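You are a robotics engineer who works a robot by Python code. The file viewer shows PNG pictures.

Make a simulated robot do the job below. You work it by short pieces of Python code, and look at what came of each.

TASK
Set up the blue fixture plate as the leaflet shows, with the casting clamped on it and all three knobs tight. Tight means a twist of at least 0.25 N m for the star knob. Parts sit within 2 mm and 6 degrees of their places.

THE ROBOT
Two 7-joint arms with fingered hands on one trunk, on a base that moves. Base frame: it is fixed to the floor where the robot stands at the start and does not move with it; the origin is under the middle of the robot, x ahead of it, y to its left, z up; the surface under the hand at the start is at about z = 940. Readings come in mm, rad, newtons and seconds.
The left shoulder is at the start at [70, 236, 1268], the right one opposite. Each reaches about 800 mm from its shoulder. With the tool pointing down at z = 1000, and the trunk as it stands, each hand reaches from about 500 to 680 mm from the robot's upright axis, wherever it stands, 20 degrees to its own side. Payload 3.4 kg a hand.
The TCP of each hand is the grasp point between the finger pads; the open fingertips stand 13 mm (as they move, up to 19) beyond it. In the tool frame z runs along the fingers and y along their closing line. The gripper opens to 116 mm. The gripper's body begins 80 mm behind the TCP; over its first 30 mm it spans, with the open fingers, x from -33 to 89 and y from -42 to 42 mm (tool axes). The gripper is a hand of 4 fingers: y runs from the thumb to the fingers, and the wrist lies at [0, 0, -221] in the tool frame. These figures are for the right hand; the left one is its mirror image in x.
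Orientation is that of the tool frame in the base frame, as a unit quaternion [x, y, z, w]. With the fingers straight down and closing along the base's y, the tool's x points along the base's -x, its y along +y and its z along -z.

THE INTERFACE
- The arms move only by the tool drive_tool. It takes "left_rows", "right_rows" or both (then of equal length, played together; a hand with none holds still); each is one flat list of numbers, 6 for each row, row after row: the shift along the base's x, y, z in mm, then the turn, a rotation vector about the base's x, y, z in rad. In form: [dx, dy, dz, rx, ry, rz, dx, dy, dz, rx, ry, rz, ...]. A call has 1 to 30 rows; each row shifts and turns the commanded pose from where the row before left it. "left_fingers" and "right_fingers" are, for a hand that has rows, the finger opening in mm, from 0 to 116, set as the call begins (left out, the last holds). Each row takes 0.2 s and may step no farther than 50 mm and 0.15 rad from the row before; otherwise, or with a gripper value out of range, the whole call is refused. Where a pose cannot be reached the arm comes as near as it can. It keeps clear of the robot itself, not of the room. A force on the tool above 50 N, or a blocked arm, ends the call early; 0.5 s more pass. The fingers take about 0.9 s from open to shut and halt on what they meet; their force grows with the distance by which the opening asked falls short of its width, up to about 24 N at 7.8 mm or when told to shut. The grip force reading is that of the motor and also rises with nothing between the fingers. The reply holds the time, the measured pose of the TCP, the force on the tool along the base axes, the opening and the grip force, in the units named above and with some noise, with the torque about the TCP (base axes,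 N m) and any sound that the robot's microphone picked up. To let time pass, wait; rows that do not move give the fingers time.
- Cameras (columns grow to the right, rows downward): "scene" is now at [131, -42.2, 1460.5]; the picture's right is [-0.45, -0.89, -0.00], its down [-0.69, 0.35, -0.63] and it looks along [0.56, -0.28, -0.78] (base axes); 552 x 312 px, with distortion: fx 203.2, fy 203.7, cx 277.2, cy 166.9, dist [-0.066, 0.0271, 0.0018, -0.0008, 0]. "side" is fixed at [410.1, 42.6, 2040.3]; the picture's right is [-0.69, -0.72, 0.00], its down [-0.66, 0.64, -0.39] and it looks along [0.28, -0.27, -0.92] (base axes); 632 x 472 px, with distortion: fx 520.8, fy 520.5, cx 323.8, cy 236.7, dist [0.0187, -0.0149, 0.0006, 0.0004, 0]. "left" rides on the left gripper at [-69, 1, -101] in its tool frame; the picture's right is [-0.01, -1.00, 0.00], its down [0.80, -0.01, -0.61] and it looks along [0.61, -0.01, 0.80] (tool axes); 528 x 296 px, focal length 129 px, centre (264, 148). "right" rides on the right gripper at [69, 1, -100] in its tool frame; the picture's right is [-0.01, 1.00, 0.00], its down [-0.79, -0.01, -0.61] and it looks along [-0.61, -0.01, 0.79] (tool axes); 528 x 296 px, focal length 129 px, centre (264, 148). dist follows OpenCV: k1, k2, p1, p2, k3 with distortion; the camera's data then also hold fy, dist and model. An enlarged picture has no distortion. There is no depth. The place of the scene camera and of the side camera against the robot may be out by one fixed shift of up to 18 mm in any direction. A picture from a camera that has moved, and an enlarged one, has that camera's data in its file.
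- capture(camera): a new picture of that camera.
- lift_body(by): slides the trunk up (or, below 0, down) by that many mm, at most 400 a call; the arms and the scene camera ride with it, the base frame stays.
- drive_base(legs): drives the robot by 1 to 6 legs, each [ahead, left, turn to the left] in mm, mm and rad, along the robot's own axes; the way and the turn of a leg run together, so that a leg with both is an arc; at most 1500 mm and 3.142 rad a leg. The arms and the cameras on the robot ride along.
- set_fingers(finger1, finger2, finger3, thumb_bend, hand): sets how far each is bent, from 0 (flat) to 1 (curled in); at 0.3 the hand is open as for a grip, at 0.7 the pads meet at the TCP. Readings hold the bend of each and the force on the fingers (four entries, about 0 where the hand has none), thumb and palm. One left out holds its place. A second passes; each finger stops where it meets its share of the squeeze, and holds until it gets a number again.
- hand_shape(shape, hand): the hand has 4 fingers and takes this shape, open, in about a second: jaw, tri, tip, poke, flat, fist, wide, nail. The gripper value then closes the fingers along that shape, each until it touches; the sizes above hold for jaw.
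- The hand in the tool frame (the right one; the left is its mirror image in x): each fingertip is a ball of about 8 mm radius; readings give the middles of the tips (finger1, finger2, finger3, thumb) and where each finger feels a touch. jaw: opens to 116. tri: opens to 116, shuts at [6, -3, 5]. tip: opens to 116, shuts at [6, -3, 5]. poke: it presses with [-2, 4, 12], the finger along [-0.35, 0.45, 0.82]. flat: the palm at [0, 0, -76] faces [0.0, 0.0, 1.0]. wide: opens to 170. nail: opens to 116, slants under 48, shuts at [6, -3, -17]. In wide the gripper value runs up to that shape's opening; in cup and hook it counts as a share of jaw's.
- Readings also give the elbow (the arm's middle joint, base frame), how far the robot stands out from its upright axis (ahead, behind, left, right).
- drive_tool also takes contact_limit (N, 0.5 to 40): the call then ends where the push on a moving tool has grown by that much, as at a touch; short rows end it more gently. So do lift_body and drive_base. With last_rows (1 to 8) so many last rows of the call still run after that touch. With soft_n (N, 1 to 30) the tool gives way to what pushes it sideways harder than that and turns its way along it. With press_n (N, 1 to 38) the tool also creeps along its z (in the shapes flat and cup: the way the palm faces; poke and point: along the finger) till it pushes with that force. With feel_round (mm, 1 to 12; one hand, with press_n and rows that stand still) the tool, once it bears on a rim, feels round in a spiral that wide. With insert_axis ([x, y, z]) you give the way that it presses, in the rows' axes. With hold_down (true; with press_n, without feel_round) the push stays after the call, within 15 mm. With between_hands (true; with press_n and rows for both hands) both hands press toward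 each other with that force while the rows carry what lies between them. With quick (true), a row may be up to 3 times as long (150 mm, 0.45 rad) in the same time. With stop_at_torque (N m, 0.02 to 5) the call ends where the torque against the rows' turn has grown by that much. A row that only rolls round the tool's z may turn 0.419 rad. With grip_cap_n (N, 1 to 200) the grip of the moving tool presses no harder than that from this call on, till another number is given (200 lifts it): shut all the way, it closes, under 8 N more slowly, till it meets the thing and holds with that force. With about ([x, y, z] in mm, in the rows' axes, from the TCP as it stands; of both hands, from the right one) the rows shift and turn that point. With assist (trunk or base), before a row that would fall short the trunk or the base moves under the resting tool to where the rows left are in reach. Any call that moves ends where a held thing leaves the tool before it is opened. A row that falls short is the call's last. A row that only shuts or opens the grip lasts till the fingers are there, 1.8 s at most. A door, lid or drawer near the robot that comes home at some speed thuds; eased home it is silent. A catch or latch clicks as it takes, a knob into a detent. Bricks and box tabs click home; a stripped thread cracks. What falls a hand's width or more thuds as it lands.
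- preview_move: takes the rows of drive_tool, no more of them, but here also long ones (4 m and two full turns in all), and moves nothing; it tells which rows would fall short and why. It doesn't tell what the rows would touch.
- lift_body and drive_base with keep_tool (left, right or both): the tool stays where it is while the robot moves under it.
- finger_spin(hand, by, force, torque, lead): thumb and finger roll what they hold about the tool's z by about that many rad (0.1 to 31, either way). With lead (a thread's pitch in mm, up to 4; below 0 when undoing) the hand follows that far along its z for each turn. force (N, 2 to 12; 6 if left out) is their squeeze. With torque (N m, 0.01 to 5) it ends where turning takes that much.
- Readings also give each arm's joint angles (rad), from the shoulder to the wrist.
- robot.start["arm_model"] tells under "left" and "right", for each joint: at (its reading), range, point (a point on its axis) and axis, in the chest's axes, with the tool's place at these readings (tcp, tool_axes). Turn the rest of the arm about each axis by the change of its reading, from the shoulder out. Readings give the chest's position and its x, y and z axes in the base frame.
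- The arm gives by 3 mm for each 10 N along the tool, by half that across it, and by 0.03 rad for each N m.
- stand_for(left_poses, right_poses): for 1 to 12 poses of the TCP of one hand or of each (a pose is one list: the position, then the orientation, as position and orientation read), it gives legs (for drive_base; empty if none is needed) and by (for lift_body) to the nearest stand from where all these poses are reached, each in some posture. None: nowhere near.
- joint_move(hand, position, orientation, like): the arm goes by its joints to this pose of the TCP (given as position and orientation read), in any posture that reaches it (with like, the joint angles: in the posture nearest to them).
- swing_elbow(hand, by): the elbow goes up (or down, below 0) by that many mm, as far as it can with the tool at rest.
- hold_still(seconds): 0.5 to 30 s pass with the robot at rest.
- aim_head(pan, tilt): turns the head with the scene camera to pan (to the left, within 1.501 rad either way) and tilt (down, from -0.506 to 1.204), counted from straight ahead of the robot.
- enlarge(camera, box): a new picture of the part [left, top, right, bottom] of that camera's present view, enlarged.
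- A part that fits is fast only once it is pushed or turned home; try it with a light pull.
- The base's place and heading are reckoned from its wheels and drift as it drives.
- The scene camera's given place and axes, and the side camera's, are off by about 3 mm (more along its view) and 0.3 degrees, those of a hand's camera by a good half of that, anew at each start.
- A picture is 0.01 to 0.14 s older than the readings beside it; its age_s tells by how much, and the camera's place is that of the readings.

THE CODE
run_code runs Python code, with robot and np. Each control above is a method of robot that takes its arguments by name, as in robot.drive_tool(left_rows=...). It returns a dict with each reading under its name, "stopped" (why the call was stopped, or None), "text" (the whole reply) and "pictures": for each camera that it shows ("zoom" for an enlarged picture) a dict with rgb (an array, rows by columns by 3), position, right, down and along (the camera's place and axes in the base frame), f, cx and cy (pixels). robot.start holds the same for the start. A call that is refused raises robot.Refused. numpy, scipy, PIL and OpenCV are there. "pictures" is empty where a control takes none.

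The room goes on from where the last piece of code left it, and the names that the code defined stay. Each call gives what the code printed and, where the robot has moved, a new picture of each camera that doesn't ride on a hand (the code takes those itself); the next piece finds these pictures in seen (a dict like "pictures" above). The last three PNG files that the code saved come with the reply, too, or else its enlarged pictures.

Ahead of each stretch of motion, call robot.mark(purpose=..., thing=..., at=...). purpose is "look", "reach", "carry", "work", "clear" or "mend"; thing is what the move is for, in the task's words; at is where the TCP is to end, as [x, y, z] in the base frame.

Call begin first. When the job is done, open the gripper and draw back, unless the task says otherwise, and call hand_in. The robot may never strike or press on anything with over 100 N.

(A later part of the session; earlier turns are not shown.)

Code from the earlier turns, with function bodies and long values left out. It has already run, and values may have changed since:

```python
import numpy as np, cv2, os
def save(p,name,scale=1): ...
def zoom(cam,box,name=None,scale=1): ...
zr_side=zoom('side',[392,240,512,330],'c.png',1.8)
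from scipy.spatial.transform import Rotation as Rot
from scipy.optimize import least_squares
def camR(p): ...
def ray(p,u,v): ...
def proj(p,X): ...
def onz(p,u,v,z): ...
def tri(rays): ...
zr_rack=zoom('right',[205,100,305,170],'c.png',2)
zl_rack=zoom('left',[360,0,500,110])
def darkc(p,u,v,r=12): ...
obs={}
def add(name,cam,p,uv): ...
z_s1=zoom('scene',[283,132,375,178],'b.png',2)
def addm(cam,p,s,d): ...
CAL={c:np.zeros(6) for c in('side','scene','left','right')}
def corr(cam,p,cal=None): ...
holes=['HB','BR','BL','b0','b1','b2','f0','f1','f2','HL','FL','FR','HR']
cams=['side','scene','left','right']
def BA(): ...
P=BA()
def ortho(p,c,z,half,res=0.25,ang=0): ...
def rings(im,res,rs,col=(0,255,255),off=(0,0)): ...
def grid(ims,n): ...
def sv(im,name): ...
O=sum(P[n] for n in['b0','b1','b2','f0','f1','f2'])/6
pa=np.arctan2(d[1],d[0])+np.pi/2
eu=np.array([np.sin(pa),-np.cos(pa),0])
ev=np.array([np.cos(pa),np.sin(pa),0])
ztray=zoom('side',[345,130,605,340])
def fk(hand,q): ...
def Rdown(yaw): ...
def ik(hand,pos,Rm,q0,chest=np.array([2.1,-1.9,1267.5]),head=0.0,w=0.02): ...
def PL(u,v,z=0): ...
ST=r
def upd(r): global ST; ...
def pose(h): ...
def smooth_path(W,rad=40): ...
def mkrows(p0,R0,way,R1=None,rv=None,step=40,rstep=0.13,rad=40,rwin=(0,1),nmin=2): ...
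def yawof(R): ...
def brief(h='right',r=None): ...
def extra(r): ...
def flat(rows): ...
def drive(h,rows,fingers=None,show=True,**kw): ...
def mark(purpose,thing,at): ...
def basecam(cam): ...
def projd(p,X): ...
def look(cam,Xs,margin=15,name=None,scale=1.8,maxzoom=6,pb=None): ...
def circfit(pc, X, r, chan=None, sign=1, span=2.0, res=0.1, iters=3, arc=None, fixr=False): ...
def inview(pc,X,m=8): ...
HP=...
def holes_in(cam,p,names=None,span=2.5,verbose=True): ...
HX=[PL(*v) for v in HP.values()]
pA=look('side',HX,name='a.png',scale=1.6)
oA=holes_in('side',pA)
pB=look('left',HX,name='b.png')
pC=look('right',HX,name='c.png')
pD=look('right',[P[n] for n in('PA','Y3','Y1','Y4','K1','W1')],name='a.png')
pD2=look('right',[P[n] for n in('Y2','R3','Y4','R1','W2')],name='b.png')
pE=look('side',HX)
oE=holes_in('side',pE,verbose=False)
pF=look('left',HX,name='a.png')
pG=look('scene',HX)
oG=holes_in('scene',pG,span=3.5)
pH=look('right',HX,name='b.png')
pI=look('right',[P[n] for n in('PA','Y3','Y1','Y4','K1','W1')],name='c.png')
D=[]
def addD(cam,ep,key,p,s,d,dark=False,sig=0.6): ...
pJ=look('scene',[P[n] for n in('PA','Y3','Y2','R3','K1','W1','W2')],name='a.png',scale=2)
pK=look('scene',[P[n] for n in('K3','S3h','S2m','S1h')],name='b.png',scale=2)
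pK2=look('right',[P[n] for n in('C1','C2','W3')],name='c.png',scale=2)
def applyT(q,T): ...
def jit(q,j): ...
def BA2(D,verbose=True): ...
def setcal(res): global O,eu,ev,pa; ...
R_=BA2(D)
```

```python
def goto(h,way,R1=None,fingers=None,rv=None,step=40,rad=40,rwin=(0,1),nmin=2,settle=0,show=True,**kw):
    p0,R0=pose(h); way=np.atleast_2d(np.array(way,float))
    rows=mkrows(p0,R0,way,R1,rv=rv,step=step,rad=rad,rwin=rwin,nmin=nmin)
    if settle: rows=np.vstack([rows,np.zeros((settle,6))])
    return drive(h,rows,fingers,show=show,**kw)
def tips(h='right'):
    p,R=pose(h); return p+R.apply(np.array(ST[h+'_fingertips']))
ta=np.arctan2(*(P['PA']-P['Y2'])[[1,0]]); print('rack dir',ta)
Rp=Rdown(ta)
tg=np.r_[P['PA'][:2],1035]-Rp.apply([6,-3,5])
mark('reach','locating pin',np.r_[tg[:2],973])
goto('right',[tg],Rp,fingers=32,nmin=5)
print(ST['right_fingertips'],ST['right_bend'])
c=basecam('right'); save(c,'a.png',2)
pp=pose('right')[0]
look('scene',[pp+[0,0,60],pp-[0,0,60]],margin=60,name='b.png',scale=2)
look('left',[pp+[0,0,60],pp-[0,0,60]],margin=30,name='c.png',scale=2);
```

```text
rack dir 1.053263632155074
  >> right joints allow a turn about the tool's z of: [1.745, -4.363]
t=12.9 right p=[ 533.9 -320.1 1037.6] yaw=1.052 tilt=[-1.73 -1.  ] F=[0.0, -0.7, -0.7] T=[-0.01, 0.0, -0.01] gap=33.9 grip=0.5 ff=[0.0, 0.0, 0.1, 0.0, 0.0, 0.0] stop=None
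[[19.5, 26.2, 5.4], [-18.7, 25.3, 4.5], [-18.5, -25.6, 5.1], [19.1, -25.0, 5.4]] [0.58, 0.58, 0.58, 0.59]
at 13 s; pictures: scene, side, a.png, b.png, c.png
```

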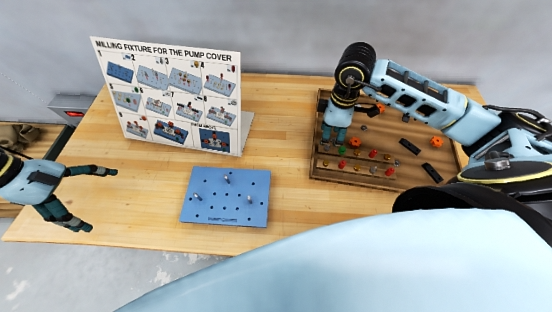

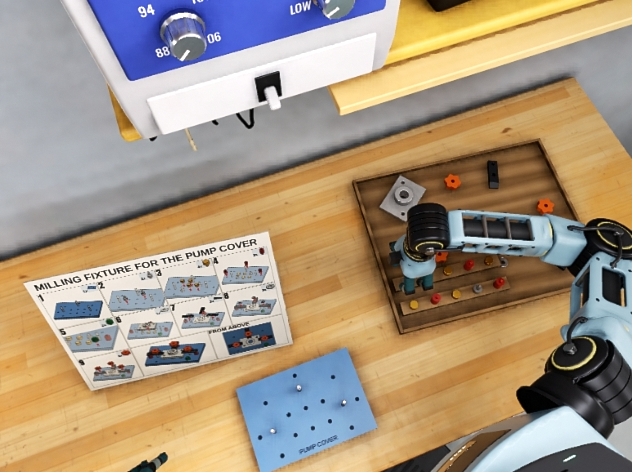

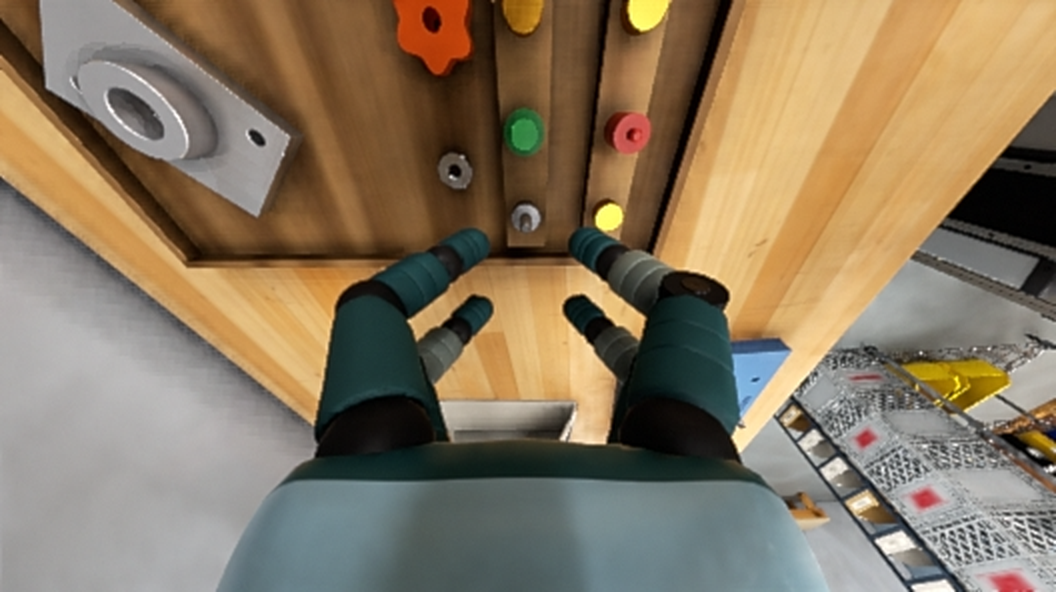

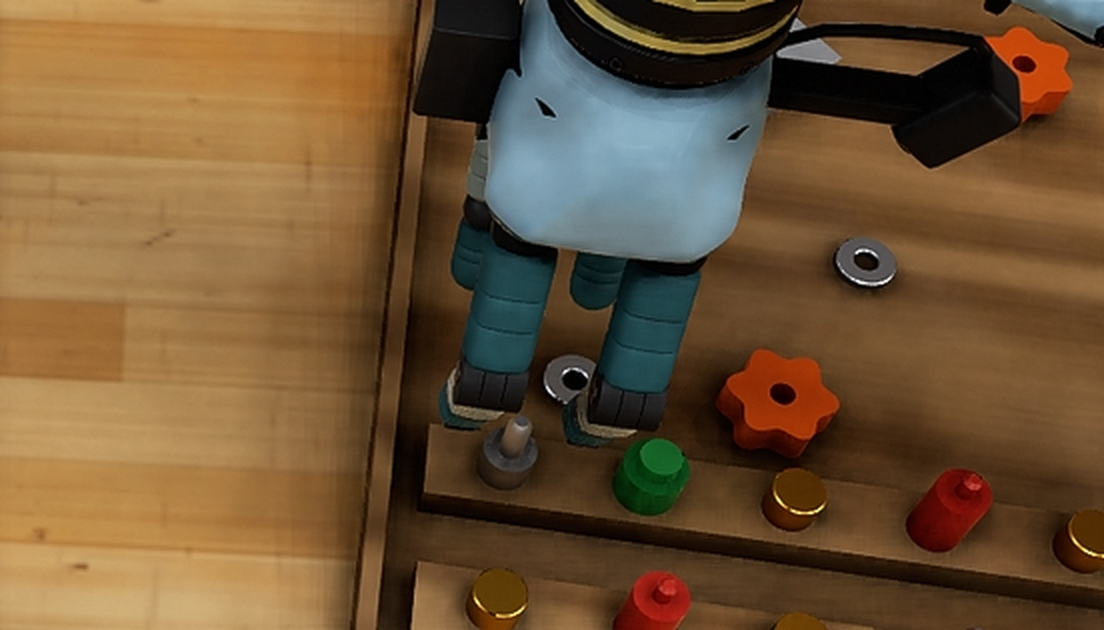

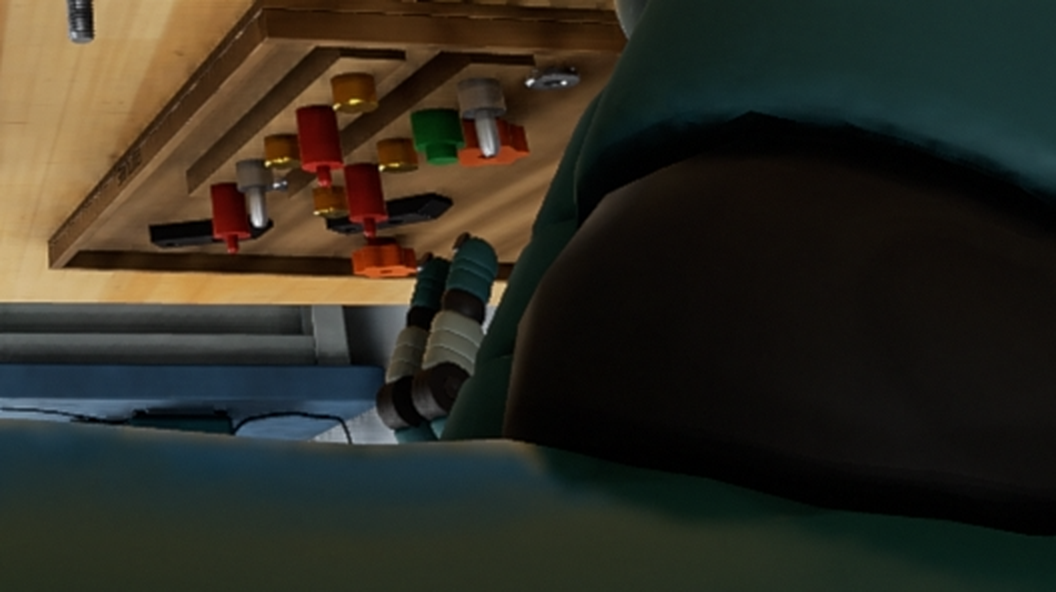

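```python
zf=zoom('right',[150,100,380,229],'a.png',2)
pc=corr('right',zf); p,R=pose('right')
def toolortho(pc,x,yr,zr,res=0.15,h='right'):
    p,R=pose(h); Y,Z=np.meshgrid(np.arange(yr[0],yr[1],res),np.arange(zr[0],zr[1],res))
    X=p+R.apply(np.stack([np.full(Y.size,x),Y.ravel(),Z.ravel()],1)); uv=proj(pc,X).reshape(Y.shape+(2,))-0.5
    return cv2.remap(np.ascontiguousarray(pc['rgb']).astype(np.uint8),uv[...,0].astype(np.float32),uv[...,1].astype(np.float32),cv2.INTER_CUBIC)
im=np.ascontiguousarray(cv2.resize(np.asarray(zf['rgb']).astype(np.uint8),None,fx=2,fy=2,interpolation=cv2.INTER_CUBIC))
def drawsph(im,pc,X,r,s,col=(255,255,0)):
    d=X-pc['position']; L=np.linalg.norm(d); d/=L; a=np.cross(d,[0.3,0.5,0.8]);a/=np.linalg.norm(a);b=np.cross(d,a)
    for t in np.linspace(0,2*np.pi,40):
        uv=proj(pc,X+r*(a*np.cos(t)+b*np.sin(t)))*s-0.5; cv2.circle(im,(int(round(uv[0])),int(round(uv[1]))),1,col,-1)
for t in tips(): drawsph(im,pc,t,8,2)
for sx in(19,-19):
    for sy in(1,-1): drawsph(im,pc,p+R.apply([sx,55*sy,-32.]),12,2,(255,0,255))
sv(im,'a.png')
z2=zoom('right',[220,95,308,145],'b.png',2)
z3=look('side',tips(),margin=40,name='c.png',scale=1.6)
```

```text
at 13 s; pictures: a.png, b.png, c.png
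```

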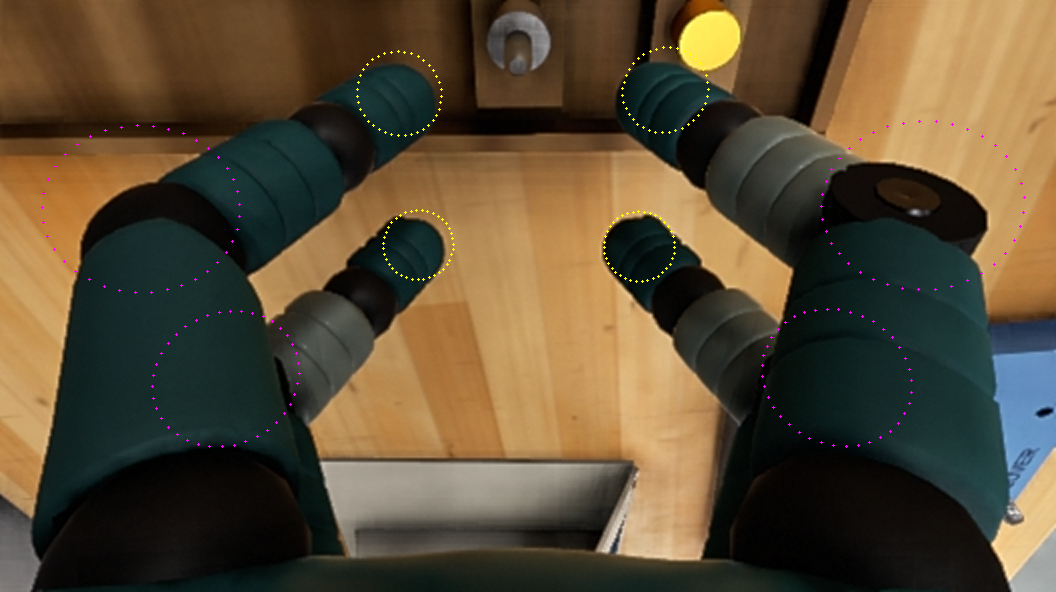

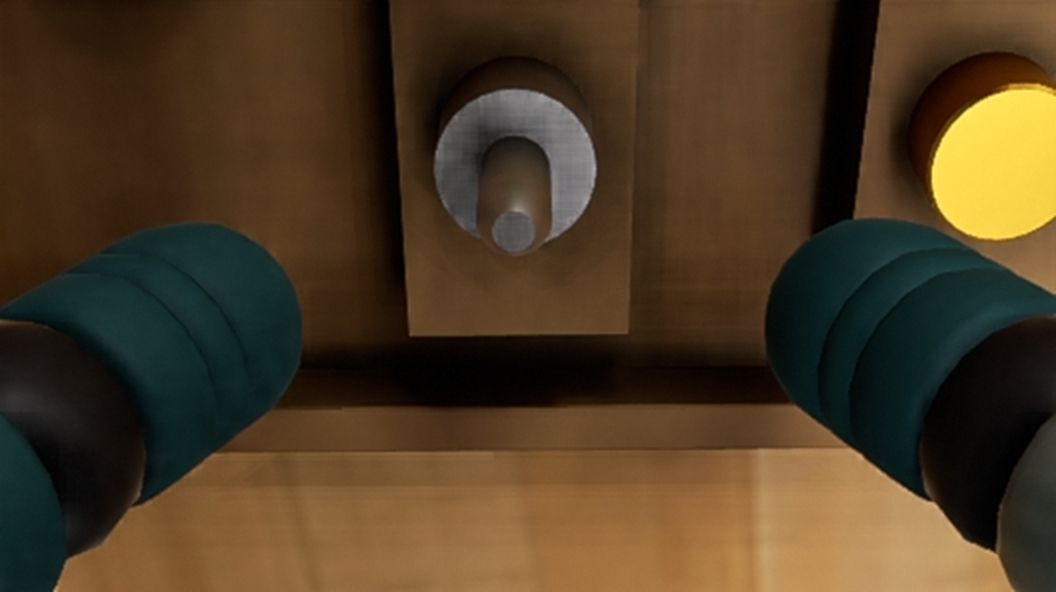

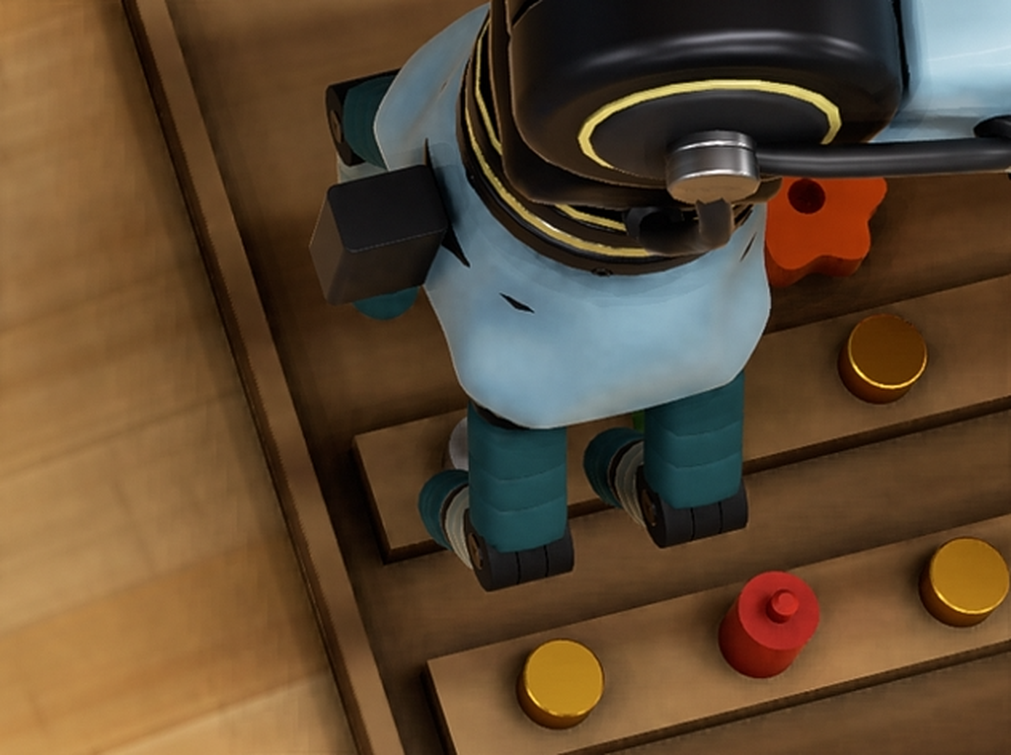

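```python
T0=R_[1]
def c0(cam,p): return applyT(corr(cam,p),T0)
X,e=tri([ray(c0('right',zr_rack),935/2,319/2),ray(c0('left',zl_rack),53/2,292/2),ray(c0('scene',z_s1),42/2,507/2)]); print('tray corner top',X,e); TC=X
X,e=tri([ray(c0('left',zl_rack),194/2,219/2),ray(c0('scene',z_s1),110/2,403/2),ray(corr('side',zr_side),113/1.8,708/1.8)]); print('rack corner top',X,e)
tu=np.array([-np.cos(ta),-np.sin(ta),0]); tv=np.array([np.sin(ta),-np.cos(ta),0])
zt=corr('side',ztray)
for uv in[(42,115),(461,19),(148,458)]:
    Y=onz(zt,*uv,TC[2]); print((Y-TC)@tu,(Y-TC)@tv)
TH=np.radians(20)
def Rt(yaw,th=None): return Rdown(yaw)*Rot.from_rotvec([0,-(TH if th is None else th),0])
def hand_spheres(g,gi=None):
    S=[]
    for sx,gg in((19,g),(-19,g if gi is None else gi)):
        for sy in(1,-1):
            a=np.array([sx,sy*(gg/2+8),5.]);k=np.array([sx,sy*(50+0.1*gg),-32.]);b=np.array([sx,sy*30,-80.])
            for t in np.linspace(0,1,10): S.append(np.r_[a+(k-a)*t,8+2.5*t])
            S.append(np.r_[k,12])
            for t in np.linspace(0,1,7)[1:]: S.append(np.r_[k+(b-k)*t,11.5])
    S+= [np.r_[72,0,-104,24],np.r_[0,0,-110,40]]
    return np.array(S)
def clear(tcp,R,S,cyl,skip=()):
    C=tcp+R.apply(S[:,:3]); best=(1e9,None)
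    for n,(x,y,r,zt_) in cyl.items():
        if n.split(':')[0] in skip: continue
        dh=np.hypot(C[:,0]-x,C[:,1]-y)-r; dz=C[:,2]-zt_
        d=np.where((dh>0)&(dz>0),np.hypot(dh,dz),np.maximum(dh,dz))-S[:,3]
        if d.min()<best[0]: best=(d.min(),n)
    # leaflet as a wall leaning back
    uu=(C-O)@eu; vv=(C-O)@ev; d=np.where(uu<40,(150-0.137*uu+0.25*(C[:,2]-940)-vv)*0.96-S[:,3],1e9)
    if d.min()<best[0]: best=(d.min(),'leaflet')
    return best
def partcyl(n,xy,z0=960.):
    k=n[0]; x,y=xy[:2]
    if k=='Y': return {n:(x,y,9,z0+10)}
    if k=='P': return {n:(x,y,9,z0+10),n+':t':(x,y,4,z0+27.5)}
    if k=='R': return {n:(x,y,9,z0+22),n+':t':(x,y,3,z0+29.5)}
    if k=='G': return {n:(x,y,11,z0+13),n+':t':(x,y,7,z0+19)}
    if k=='K': return {n:(x,y,19,965)}
    if k=='S': return {n:(x,y,4,z0+51)}
LOC={n:P[n].copy() for n in['PA','PB','Y1','Y2','Y3','Y4','R1','R2','R3','G','K1','K2','K3','SL','SR','SB']}
def world(L=None):
    c={}
    for n,X in (L or LOC).items(): c.update(partcyl(n,X))
    for i,s in enumerate(np.arange(0,380,6)):
        X=TC+tv*s+tu*3; c['wall:l%d'%i]=(X[0],X[1],3.5,TC[2])
    for i,s in enumerate(np.arange(0,450,6)):
        X=TC+tu*s+tv*3; c['wall:f%d'%i]=(X[0],X[1],3.5,TC[2])
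    return c
PIN=np.array([19,0,5.])
def scan(X,h,g,L,skip,th=None,ys=np.arange(-0.2,3.2,0.15)):
    S=hand_spheres(g); W=world(L); out=[]
    W={k:v for k,v in W.items() if np.hypot(v[0]-X[0],v[1]-X[1])<170}
    for y in ys:
        R=Rt(y,th); out.append(clear(np.r_[X[:2],960+h]-R.apply(PIN),R,S,W,skip)[0])
    return np.array(out)
ys=np.arange(-0.2,3.2,0.15); print('        ',' '.join('%4.1f'%y for y in ys))
L=dict(LOC)
for n,hn,h,g in[('PA','f0',8.5,26),('PB','b2',8.5,26),('Y3','b0',8.5,26),('Y1','b1',8.5,26),('Y4','f1',8.5,26),('Y2','f2',8.5,26),('R2','HL',16,26),('R1','HB',16,26),('R3','HR',16,26),('G','FR',9,30)]:
    print('pick ',n,' '.join('%4.0f'%c for c in scan(L[n],h,g,L,(n,))))
    L[n]=PL(*HP[hn]); print('place',hn,' '.join('%4.0f'%c for c in scan(L[n],h,g-2,L,(n,))))
```

```text
tray corner top [ 464.18 -236.49  953.51] [1.08, 3.47, 2.51]
rack corner top [ 484.62 -270.55  960.66] [0.59, 0.29, 0.74]
1.8686552206795934 377.6311467544851
482.41011863168916 379.77527912584
0.24168516900035644 -0.28712760760203376
         -0.2 -0.1  0.1  0.2  0.4  0.6  0.7  0.9  1.0  1.1  1.3  1.4  1.6  1.8  1.9  2.0  2.2  2.3  2.5  2.6  2.8  2.9  3.1
pick  PA   -0    3    7   11   15   12    9    8    9   10   13   10    9    9    6    4    2   -1   -2    0    3    6    4
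place f0   -9  -11  -10   -8   -1    5    7    1   -5  -11  -10  -10   -7   -4    0    1   -5  -10  -10   -4   -1    3    9
pick  PB   -5   -4   -4   -2    0    3    4    5    2   -1   -2    1    3    4    5    2   -2   -6   -6   -3    1    5    2
place b2   -2   -0    4    9   12    6    1   -1   -3   -6  -10  -12   -6   -3   -8  -12  -13  -10   -2   -2   -6   -8  -11
pick  Y3   -5   -1    4    9   15   15   16   18   18   18   19   20   19   13    8    2   -2   -6   -6   -3    1    6    2
place b0  -12  -11   -5    0   -4  -11  -12  -10  -11  -12   -6    0    4   -1   -6   -9  -11  -11   -9   -6   -3   -2   -9
pick  Y1   -5   -1    3   -1   -5   -6   -4   -3   -3   -4   -3   -5   -6   -4   -0    2   -2   -6   -6   -3   -2   -0    2
place b1  -11   -6   -8   -7   -6   -3   -0    3   -1   -6  -11   -9   -4    1    4    4   -0   -5  -10  -10   -5   -3   -2
pick  Y4    5    2   -2   -5   -9   -9   -7   -1    5    3   -3   -8   -9   -7   -5   -1    4    4   -1   -4   -7   -4   -1
place f1   -2    0    3   -1   -5   -7   -7   -3    0   -1   -1   -2   -6   -7   -5   -2    2    1   -2   -4  -10  -11   -6
pick  Y2    5    2   -2   -5   -8   -9   -7   -2    0    3   -2   -8   -9   -7   -5   -3   -2    1   -1   -4   -7   -5   -3
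place f2   -2   -6  -11  -11   -9   -4   -1    3    0   -6   -9   -9   -3    2    4    5    4    1   -2   -4   -4   -9  -11
pick  R2    6    4    4    6   10   14   15   13   10    9    9   10   13   17   21   25   28   28   28   28   28   28   28
place HL  -10   -6   -2    3    7   11   15   18   21   24   22   19   16   12    8    4   -1   -5   -9  -11   -7   -3    0
pick  R1   17   17   18   20   22   19   17   17   17   18   18   15   15   17   19   19   19   19   17   16   15   16   19
place HB   20   17   14   10    6    2   -3   -7  -11   -9   -5   -1    2    3    1   -0   -1  -16  -19  -19  -17  -14   -9
pick  R3   35   32   30   28   26   25   24   24   23   23   24   25   26   27   28   28   28   28   28   28   28   28   28
place HR   -3    1    4    2    0   -1   -1    1    4    9    5    1   -1   -1    0    2    4    1   -3   -7  -11  -10   -6
pick  G   14   12   10    9    9    9   11   14   17   21   25   29   33   37   37   33   29   25   20   16   13   11    9
place FR   -2   -2   -7   -9  -12  -11   -7   -2    2   -4  -10  -10   -7   -2    3    1    1    1    3    6   10   14    8
at 13 s; pictures: none, as the robot has not moved
```

```python
pc=corr('right',zf); p,R=pose('right')
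def intool(pc,u,v,x=None,z=None,h='right'):
    p,R=pose(h); o,d=ray(pc,u,v); o=R.inv().apply(o-p); d=R.inv().apply(d)
    return o+d*((x-o[0])/d[0] if x is not None else (z-o[2])/d[2])
print('cam in tool',R.inv().apply(pc['position']-p))
print('knuckle screw',intool(pc,908/2,195/2,x=29),'dist joint',intool(pc,720/2,143/2,x=19),intool(pc,330/2,146/2,x=19),'tip',intool(pc,660/2,103/2,x=19),intool(pc,397/2,105/2,x=19))
print('far joint',intool(pc,690/2,300/2,x=-19),intool(pc,358/2,302/2,x=-19),'tip',intool(pc,636/2,248/2,x=-19),intool(pc,413/2,250/2,x=-19))
X,e=tri([ray(c0('right',zr_rack),935/2,319/2),ray(c0('left',zl_rack),53/2,292/2),ray(zt,148,458)]); print('tray corner',X,e)
# knuckle centres seen from the side camera
ps3=corr('side',z3)
for sx,uv in((-19,(525,570)),(19,(700,527))):
    K=p+R.apply([sx,58,-35.]); print(sx,proj(ps3,K)*1.6,uv)
```

```text
cam in tool [  69.05   -0.31 -100.98]
knuckle screw [ 29.    44.24 -43.61] dist joint [ 19.    31.92 -13.84] [ 19.   -33.46 -14.17] tip [19.   24.6   1.23] [ 19.   -24.83   1.02]
far joint [-19.    33.32 -12.58] [-19.   -35.76 -12.86] tip [-19.    24.6    4.31] [-19.   -26.83   3.9 ]
tray corner [ 464.14 -235.97  951.87] [1.86, 2.4, 1.01]
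-19 [530.26 598.03] (525, 570)
19 [707.72 553.83] (700, 527)
at 13 s; pictures: none, as the robot has not moved
```

```python
z4=zoom('right',[220,108,308,158]); pc=corr('right',z4)
def tealmask(rgb):
    a=np.asarray(rgb).astype(float); return (a[...,2]>a[...,0]*1.15+2)&(a[...,1]>a[...,0]*1.15+2)
im=np.asarray(z4['rgb']).astype(np.uint8)
g=im.astype(float); score=cv2.GaussianBlur(g[...,0]-0.5*(g[...,1]+g[...,2]),(0,0),0.8)
def fit_ball(pc,score,X,r,angs,h='right',span=3.5):
    p,R=pose(h); o=pc['position']; d=X-o; L=np.linalg.norm(d); d/=L
    a=R.apply([0,1,0.]); a=a-d*(a@d); a/=np.linalg.norm(a); b=np.cross(a,d); b*=np.sign(b@R.apply([1,0,1.]))
    E=[]
    for t in np.radians(angs):
        rs=np.arange(r-span,r+span,0.05); Q=X+rs[:,None]*(a*np.cos(t)+b*np.sin(t)); uv=proj(pc,Q)-0.5
        pr=cv2.remap(score.astype(np.float32),uv[None,:,0].astype(np.float32),uv[None,:,1].astype(np.float32),cv2.INTER_LINEAR)[0]
        k=np.gradient(pr).argmax(); E.append(rs[k]*np.array([np.cos(t),np.sin(t)]))
    E=np.array(E); s=least_squares(lambda x:np.linalg.norm(E-x[:2],axis=1)-x[2],[0,0,r],loss='cauchy',f_scale=0.1)
    return X+a*s.x[0]+b*s.x[1],s.x[2],np.median(np.abs(s.fun)),[X+a*e[0]+b*e[1] for e in E]
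im2=cv2.resize(im,None,fx=2,fy=2,interpolation=cv2.INTER_CUBIC); p,R=pose('right')
for t,tt in zip(tips(),ST['right_fingertips']):
    angs=np.arange(70,200,4) if tt[1]>0 else 180-np.arange(70,200,4)
    X,rr,e,E=fit_ball(pc,score,t,7.5,angs)
    for q in E: cv2.circle(im2,tuple(int(v) for v in np.round(proj(pc,q)*2-0.5)),1,(255,255,0),-1)
    uv=proj(pc,X); print(tt,R.inv().apply(X-p),round(rr,2),round(e,3),'on plane',intool(pc,*uv,x=tt[0]))
sv(im2,'a.png')
```

```text
[19.5, 26.2, 5.4] [17.37 24.6   4.81] 7.75 0.039 on plane [19.5  23.57  0.45]
[-18.7, 25.3, 4.5] [-19.42  24.54   4.08] 7.62 0.049 on plane [-18.7   24.34   3.22]
[-18.5, -25.6, 5.1] [-19.24 -26.96   4.16] 7.3 0.032 on plane [-18.5  -26.73   3.28]
[19.1, -25.0, 5.4] [ 17.5  -25.84   4.45] 7.68 0.035 on plane [ 19.1  -25.04   1.17]
at 13 s; pictures: a.png
```

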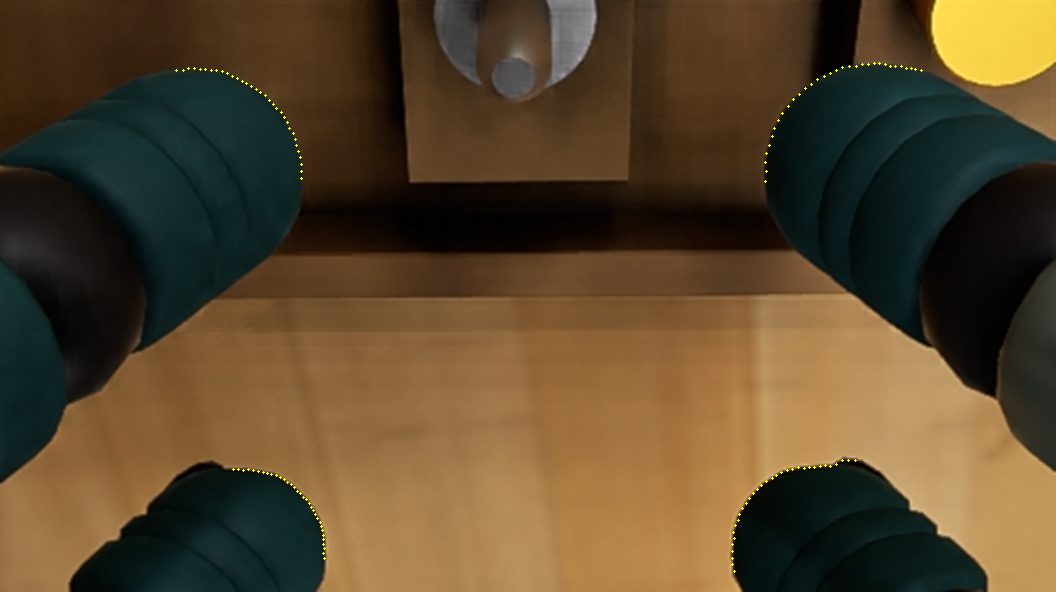

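```python
PIN=np.array([17.6,-0.8,4.6]); TC[2]=960
def hand_spheres(g,gi=None):
    S=[]
    for sx,gg in((17.6,g),(-19.6,g if gi is None else gi)):
        for sy in(1,-1):
            a=np.array([sx,sy*(gg/2+8),4.6]);k=np.array([sx,sy*(42+0.15*gg),-41.]);b=np.array([sx,sy*30,-80.])
            for t in np.linspace(0,1,12): S.append(np.r_[a+(k-a)*t,8+2.0*t])
            S.append(np.r_[k,12])
            for t in np.linspace(0,1,7)[1:]: S.append(np.r_[k+(b-k)*t,11.5])
    S+= [np.r_[72,0,-104,24],np.r_[0,0,-110,40]]
    S=np.array(S); S[:,1]-=0.8
    return S
ys=np.arange(-0.2,3.0,0.1)
for th in (20,28):
    print(th,'      ',' '.join('%3d'%round(y*10) for y in ys))
    L=dict(LOC)
    for n,hn,h,g in[('PA','f0',8.5,26),('PB','b2',8.5,26),('Y3','b0',8.5,26),('Y1','b1',8.5,26),('Y4','f1',8.5,26),('Y2','f2',8.5,26),('R2','HL',16,26),('R1','HB',16,26),('R3','HR',16,26),('G','FR',9,30)]:
        print('pick %3s '%n,' '.join('%3.0f'%c for c in scan(L[n],h,g,L,(n,),np.radians(th),ys)))
        L[n]=PL(*HP[hn]); print('place %3s'%hn,' '.join('%3.0f'%c for c in scan(L[n],h,g-2,L,(n,),np.radians(th),ys)))
```

```text
20         -2  -1   0   1   2   3   4   5   6   7   8   9  10  11  12  13  14  15  16  17  18  19  20  21  22  23  24  25  26  27  28  29
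pick  PA    4   5   6   8  11  13  13  13  13  13  12  12  12  13  13  13  13  13  13  10   7   6   5   4   5   4   3   3   3   4   6   7
place  f0 -12 -11 -11 -10  -9  -5  -1   3   7   7   3  -1  -5  -9 -10 -11 -11 -12 -11  -9  -6  -3   1   2  -1  -5  -9 -12 -10  -7  -3  -0
pick  PB   -0  -2  -3  -3  -2   0   3   3   3   3   4   7   7   6   5   5   3   3   3   3   3   5   5   3   1  -0  -1  -0   1   2   5   7
place  b2  -1  -0   1   4   8  12  13   9   5   2  -0  -1  -1  -2  -4  -6  -7  -5  -2  -5  -8 -12 -11  -7 -11 -12  -8  -4  -4  -7 -10 -11
pick  Y3    0   1   3   5   8  11  13  13  13  13  13  13  13  14  13  13  13  13  13  13  11   8   5   3   1   0  -0  -0   1   3   5   7
place  b0 -12 -10  -6  -2   2   1  -2  -6  -9 -12 -12 -12 -12 -11 -10  -6  -2   2   5   2  -1  -5  -7 -10 -11 -11 -12 -12 -11  -9  -7  -3
pick  Y1   -0   1   3   3   0  -3  -5  -6  -6  -3  -2  -3  -3  -4  -4  -3  -3  -5  -6  -5  -3   0   3   3   1  -0  -1  -0   1   3   3   3
place  b1  -8  -8  -7  -9  -9  -9  -8  -7  -6  -4  -2   1   1  -2  -5  -9 -12 -11  -7  -3   0   3   4   2  -2  -5  -8  -8  -8  -6  -3  -3
pick  Y4    8   7   3   0  -3  -5  -8  -9  -9  -6  -2   2   6   6   2  -2  -6  -9  -9  -8  -5  -3   0   3   6   8   6   3   2   0  -1  -0
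place  f1  -1   0   2   3  -0  -3  -6  -7  -8  -7  -5  -1   2   1   1   0  -0  -4  -7  -8  -7  -6  -4  -1   2   3   1  -1  -2  -4  -6  -8
pick  Y2    8   7   3   1  -3  -5  -8  -9  -9  -6  -3   1   5   6   2  -2  -6  -9  -9  -9  -6  -4  -2  -3  -2   1   4   4   2   0  -1  -0
place  f2  -2  -4  -8 -11 -11 -10 -12  -9  -6  -2   1   3   2  -0  -3  -5  -5  -4  -3  -0   3   3   4   5   4   3   1  -1  -2  -4  -7 -11
pick  R2    6   5   4   4   5   8  10  13  17  17  15  14  13  13  13  13  13  14  16  18  20  21  21  21  21  21  21  21  22  22  21  21
place  HL -12  -9  -7  -4  -1   2   5   8  11  14  16  19  21  23  23  22  19  17  15  12   9   6   3   0  -3  -6  -8 -11 -11  -8  -6  -3
pick  R1   17  17  17  18  19  21  22  20  18  17  17  17  17  17  18  20  22  24  23  22  21  21  21  21  21  22  21  19  18  16  16  16
place  HB  20  18  15  13  10   7   4   1  -2  -5  -8 -11 -12  -9  -6  -4  -2   1   2   1  -0  -1  -2  -2  -2 -17 -19 -20 -20 -20 -19 -16
pick  R3   31  30  28  26  25  24  23  22  21  20  20  19  19  19  19  20  20  21  22  21  21  21  21  21  21  21  21  21  22  22  21  21
place  HR  -2   0   2   1  -0  -1  -2  -2  -2  -2  -0   2   4   7   7   5   2  -0  -1  -2  -2  -2  -1  -0   1   2   1  -2  -4  -7  -9 -12
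pick   G   14  14  12  11  11  11  11  11  12  13  14  16  18  20  23  25  28  30  33  36  38  36  34  31  29  26  24  21  19  17  15  13
place  FR  -1   0  -4  -7  -7  -8  -9 -11 -11  -8  -5  -1   3   2  -2  -7 -11 -13 -10  -6  -1   2   4   3   3   3   4   5   6   8  10  13
28         -2  -1   0   1   2   3   4   5   6   7   8   9  10  11  12  13  14  15  16  17  18  19  20  21  22  23  24  25  26  27  28  29
pick  PA    2   2   4   6   8  11  13  13  12  11  11  11  12  13  14  15  16  17  15  13  11   8   6   4   2   2   2   3   3   5   6   8
place  f0 -10  -9  -9  -9  -7  -4   0   4   8   8   4   0  -3  -7  -9  -9  -9 -10 -11 -11  -9  -7  -3  -0   2  -2  -5  -9 -13 -10  -6  -4
pick  PB   -2  -2  -0  -0   1   3   5   8   8   8   9  11   8   6   4   3   3   3   5   7   7   5   2  -0  -2  -2  -2  -1   1   3   6   6
place  b2  -3   1   4   6  10  13  14  10   7   4   2   1   1   1   0  -1  -2  -3  -5  -7 -11 -11  -8  -4  -7 -12 -14  -9  -8  -9 -12 -10
pick  Y3   -2  -1   0   2   5   8  11  14  16  15  15  15  15  15  16  16  17  18  14  11   8   5   3   0  -1  -2  -1  -0   1   4   6   9
place  b0 -10  -6  -3  -1   1  -3  -6  -9 -11 -11 -14 -12  -9  -9  -8  -4  -0   3   5   2  -1  -3  -6  -8 -10  -9  -9 -10 -11 -12  -9  -7
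pick  Y1   -2  -2   0   2   3   1  -1  -1  -0  -1  -2  -3  -3  -4  -4  -3  -3  -2  -1  -1   0   3   2   0  -2  -2  -2  -1   1   3   2   2
place  b1  -9 -10  -8 -10 -11 -11 -11 -10 -10  -9  -7  -4  -1  -0  -3  -6 -10 -12 -10  -6  -3   1   2  -2  -5  -7 -10  -9  -7  -3  -3  -3
pick  Y4   10   7   5   2  -1  -3  -4  -4  -4  -2   0   4   7   7   4   0  -2  -4  -4  -4  -3  -1   2   5   7  10   7   4   2   0  -1  -2
place  f1  -1   1   2   3  -0  -3  -6  -7  -9  -8  -5  -1   2   1   0   0  -0  -4  -7 -10  -8  -6  -4  -1   2   3   1  -1  -2  -3  -4  -8
pick  Y2   10   8   5   2  -0  -3  -4  -4  -4  -3  -0   3   7   8   4   1  -2  -4  -4  -4  -3  -1   0   0   1   3   6   5   2   0  -1  -2
place  f2  -6  -3  -6 -10  -9  -6 -10 -13  -9  -5  -3   0   2   1  -1  -4  -6  -6  -6  -3  -0   3   7   6   4   3   1  -2  -4  -7 -11 -12
pick  R2   11  10   9   9  10  11  13  16  18  17  15  14  13  13  12  12  12  13  14  15  18  20  22  25  26  26  26  26  27  27  26  26
place  HL -11 -11  -8  -6  -3   0   3   6   9  12  15  17  20  22  23  21  18  16  13  10   7   4   1  -2  -5  -7 -10 -12  -9  -7  -5  -2
pick  R1   22  22  22  23  24  26  27  25  24  23  22  22  22  22  22  21  21  22  23  22  21  21  20  20  21  21  22  22  20  19  19  20
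place  HB  19  16  14  11   8   5   2  -1  -4  -7 -10 -12 -10  -8  -5  -3  -1   1  -1  -3  -4  -4  -4  -4  -3  -3 -32 -33 -34 -33 -32 -30
pick  R3   31  29  27  26  25  23  22  21  21  20  20  19  19  19  19  20  20  21  22  23  24  25  26  26  26  26  26  26  27  27  26  26
place  HR  -1   1  -1  -3  -4  -4  -4  -4  -4  -3  -1   1   4   7   7   4   1  -1  -3  -4  -4  -4  -4  -4  -3  -1   1  -1  -3  -5  -8 -10
pick   G   15  14  12  11  11  10  10  10  11  12  13  15  17  19  21  24  26  29  32  34  37  35  33  30  27  24  22  19  17  15  14  12
place  FR   2   2  -2  -4  -5  -5  -6  -7  -8  -8  -7  -4  -1   3   2  -2  -6 -11 -12  -9  -7  -3   1   3   2   2   3   4   5   7   9  11
at 13 s; pictures: none, as the robot has not moved
```

```python
r=robot.capture(camera='right'); print([k for k in r.keys()], r['text'])
def tcp_for(X,R,pin=None): return np.array(X,float)-R.apply(PIN if pin is None else pin)
R1=Rt(0.65); X=np.r_[P['PA'][:2],960+8.5]
p0,R0=pose('right')
pv=robot.preview_move(right_rows=flat(np.vstack([mkrows(p0,R0,[tcp_for(X,R1)],R1),np.r_[PL(-36,-20,8.5)-X,0,0,0]]))); print(pv['text'])
mark('reach','locating pin',tcp_for(X,R1))
goto('right',[tcp_for(X+[0,0,22],R1)],R1,fingers=26,step=20,settle=1)
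z=look('right',[X,X+[0,0,25]],name='a.png',scale=2); pc=corr('right',z)
print(z['position'],ST['right_fingertips'])
print(circfit(pc,np.r_[P['PA'][:2],970],9,sign=0,span=2))
sv(rings(ortho(pc,P['PA'],970,20,.06),.06,[9]),'b.png')
```

```text
['stopped', 'text', 'taken', 'pictures'] taken
every row is in reach
right fingertips at the last pose, as now bent (base frame): [[452.0, 78.0, 968.0], [480.0, 100.0, 982.0], [512.0, 58.0, 982.0], [483.0, 38.0, 969.0]]
  >> right joints allow a turn about the tool's z of: [2.269, -4.712]
t=14.7 right p=[ 542.3 -316.8 1001.8] yaw=0.653 tilt=[272.75 212.87] F=[-0.1, 0.2, 0.7] T=[0.01, 0.03, -0.05] gap=26.0 grip=0.1 ff=[0.0, 0.1, 0.0, 0.1, 0.0, 0.0] stop=None
[ 464.5 -377.4 1071.5] [[19.3, 20.3, 4.6], [-18.8, 21.3, 4.8], [-19.4, -20.6, 4.7], [19.2, -20.2, 3.0]]
(array([ 532.7 , -327.35,  970.  ]), np.float64(9.056096923301306), 0.009666098607736009, 3.5639991760253906)
at 15 s; pictures: scene, side, a.png, b.png
```

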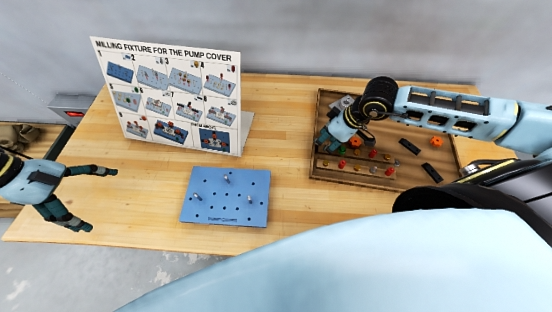

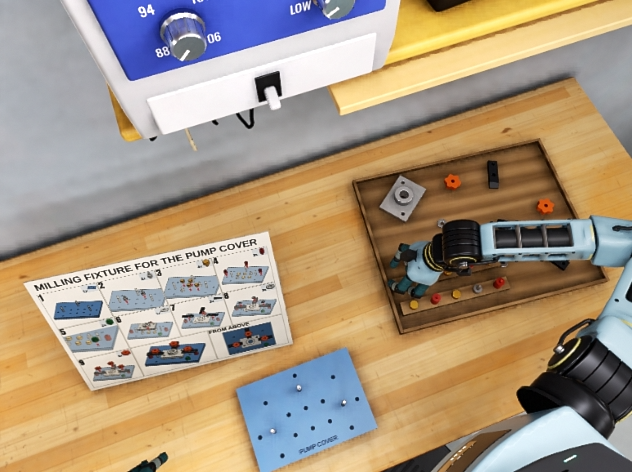

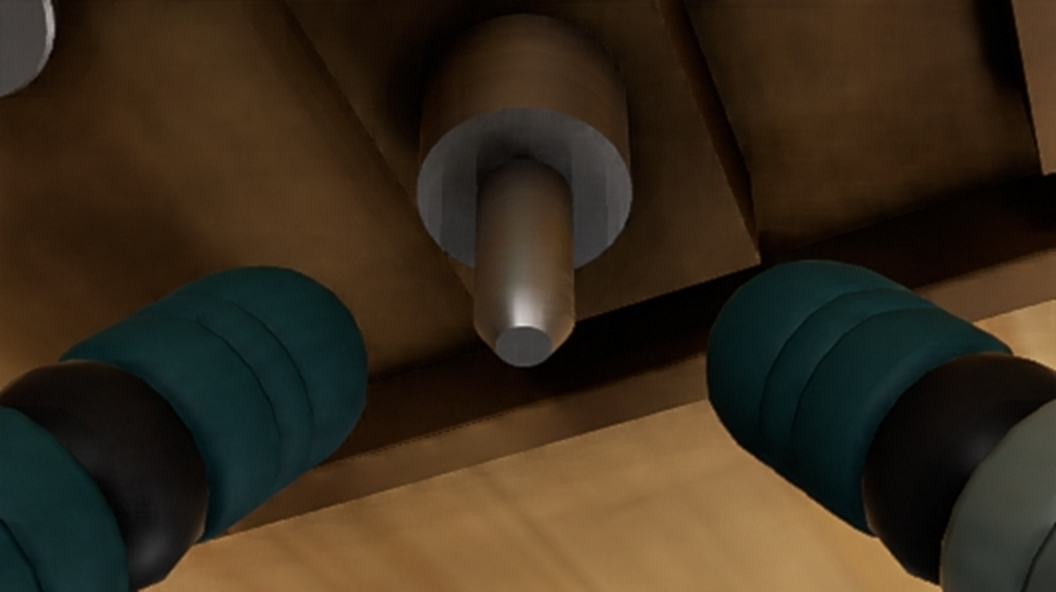

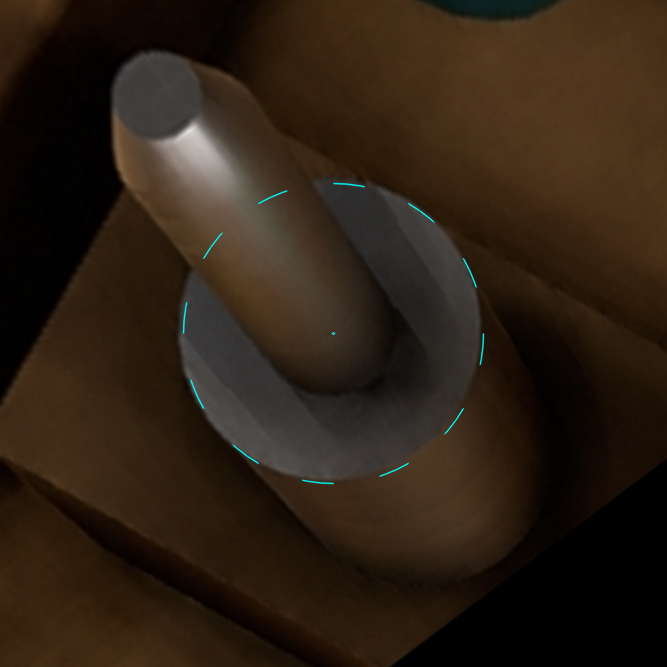

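```python
def tipfit(z,which=(0,3),h='right',angs=np.arange(70,200,4)):
    pc=corr(h,z); g=np.asarray(z['rgb']).astype(float); score=cv2.GaussianBlur(g[...,0]-0.5*(g[...,1]+g[...,2]),(0,0),0.8)
    p,R=pose(h); out=[]
    for i in which:
        tt=np.array(ST[h+'_fingertips'][i]); t0=np.array([17.6 if tt[0]>0 else -19.5,tt[1]-0.8,4.6])
        X,rr,e,E=fit_ball(pc,score,p+R.apply(t0),7.7,angs if tt[1]>0 else 180-angs,span=2.5)
        out.append(R.inv().apply(X-p)); print(i,tt,out[-1],round(rr,2),round(e,3))
    return out
tipfit(z)
C=np.array([532.7,-327.35,970.]); dirc=np.degrees(np.arctan2(*(pc['position']-C)[[1,0]]))
for zz in(957,958,959,960):
    Y,rr,e,st=circfit(pc,np.r_[C[:2],zz],9,sign=0,span=1.5,arc=(dirc-70,dirc+70),fixr=True); print(zz,(Y-C)[:2],e,st)
for zz in(986,987,988):
    Y,rr,e,st=circfit(pc,np.r_[C[:2],zz],2.2,sign=0,span=1.0); print(zz,(Y-C)[:2],rr,e,st)
p,R=pose('right'); print('pinch',p+R.apply(PIN))
```

```text
0 [19.3 20.3  4.6] [18.37 19.08  5.07] 7.78 0.065
3 [ 19.2 -20.2   3. ] [ 18.3  -22.17   4.72] 7.78 0.022
957 [1.32 1.63] 0.38874794974024185 0.6318569183349609
958 [ 0.16 -0.17] 0.2694328077872572 0.7044944763183594
959 [1.14 0.95] 0.21118742299087448 0.6754584312438965
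960 [0.45 0.69] 0.19389867002706687 0.6676177978515625
986 [0.96 0.7 ] 2.2647739836675758 0.013526966355626627 6.459090709686279
987 [0.16 0.1 ] 2.2300629897120423 0.01269025727241014 6.477218151092529
988 [-0.66 -0.5 ] 2.201969876192841 0.02887948154152986 6.441089153289795
pinch [ 530.92 -326.48  991.39]
at 15 s; pictures: none, as the robot has not moved
```

```python
def z_on_cyl(pc,u,v,C,r):
    o,d=ray(pc,u,v); hd=np.linalg.norm(C[:2]-o[:2])-r; return o[2]+d[2]*hd/np.linalg.norm(d[:2])
print('collar bottom',z_on_cyl(pc,525/2,13/2,C,9),'top',z_on_cyl(pc,525/2,108/2,C,9))
PIN=np.array([18.1,-1.2,4.8])
X=np.array([532.7,-327.35,967.3])
goto('right',[tcp_for(X,R1)+[0,0,10],tcp_for(X,R1)],R1,step=8,rad=6,settle=1)
p,R=pose('right'); print('pinch',p+R.apply(PIN))
z=look('right',[X],name='a.png',scale=2); pc=corr('right',z)
print(circfit(pc,np.r_[X[:2],970],9,sign=0,span=2)); tipfit(z);
zz=look('left',[X],name='b.png',scale=2)
```

```text
collar bottom 957.6923199552448 top 970.0538515215596
  >> right joints allow a turn about the tool's z of: [2.269, -4.712]
t=16.0 right p=[ 543.8 -318.   978.7] yaw=0.645 tilt=[269.23 202.19] F=[0.3, -0.4, -0.1] T=[0.05, 0.0, -0.02] gap=26.0 grip=0.2 ff=[0.0, 0.0, 0.0, 0.0, 0.1, 0.1] stop=None
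pinch [ 532.19 -328.23  968.09]
(array([ 532.54, -326.32,  970.  ]), np.float64(9.074030558295307), 0.013384942537414998, 3.1955060958862305)
0 [19.3 20.3  4.6] [18.47 20.4   4.87] 7.76 0.032
3 [ 19.2 -20.2   3. ] [ 18.13 -20.82   4.9 ] 7.71 0.052
at 16 s; pictures: scene, side, a.png, b.png
```

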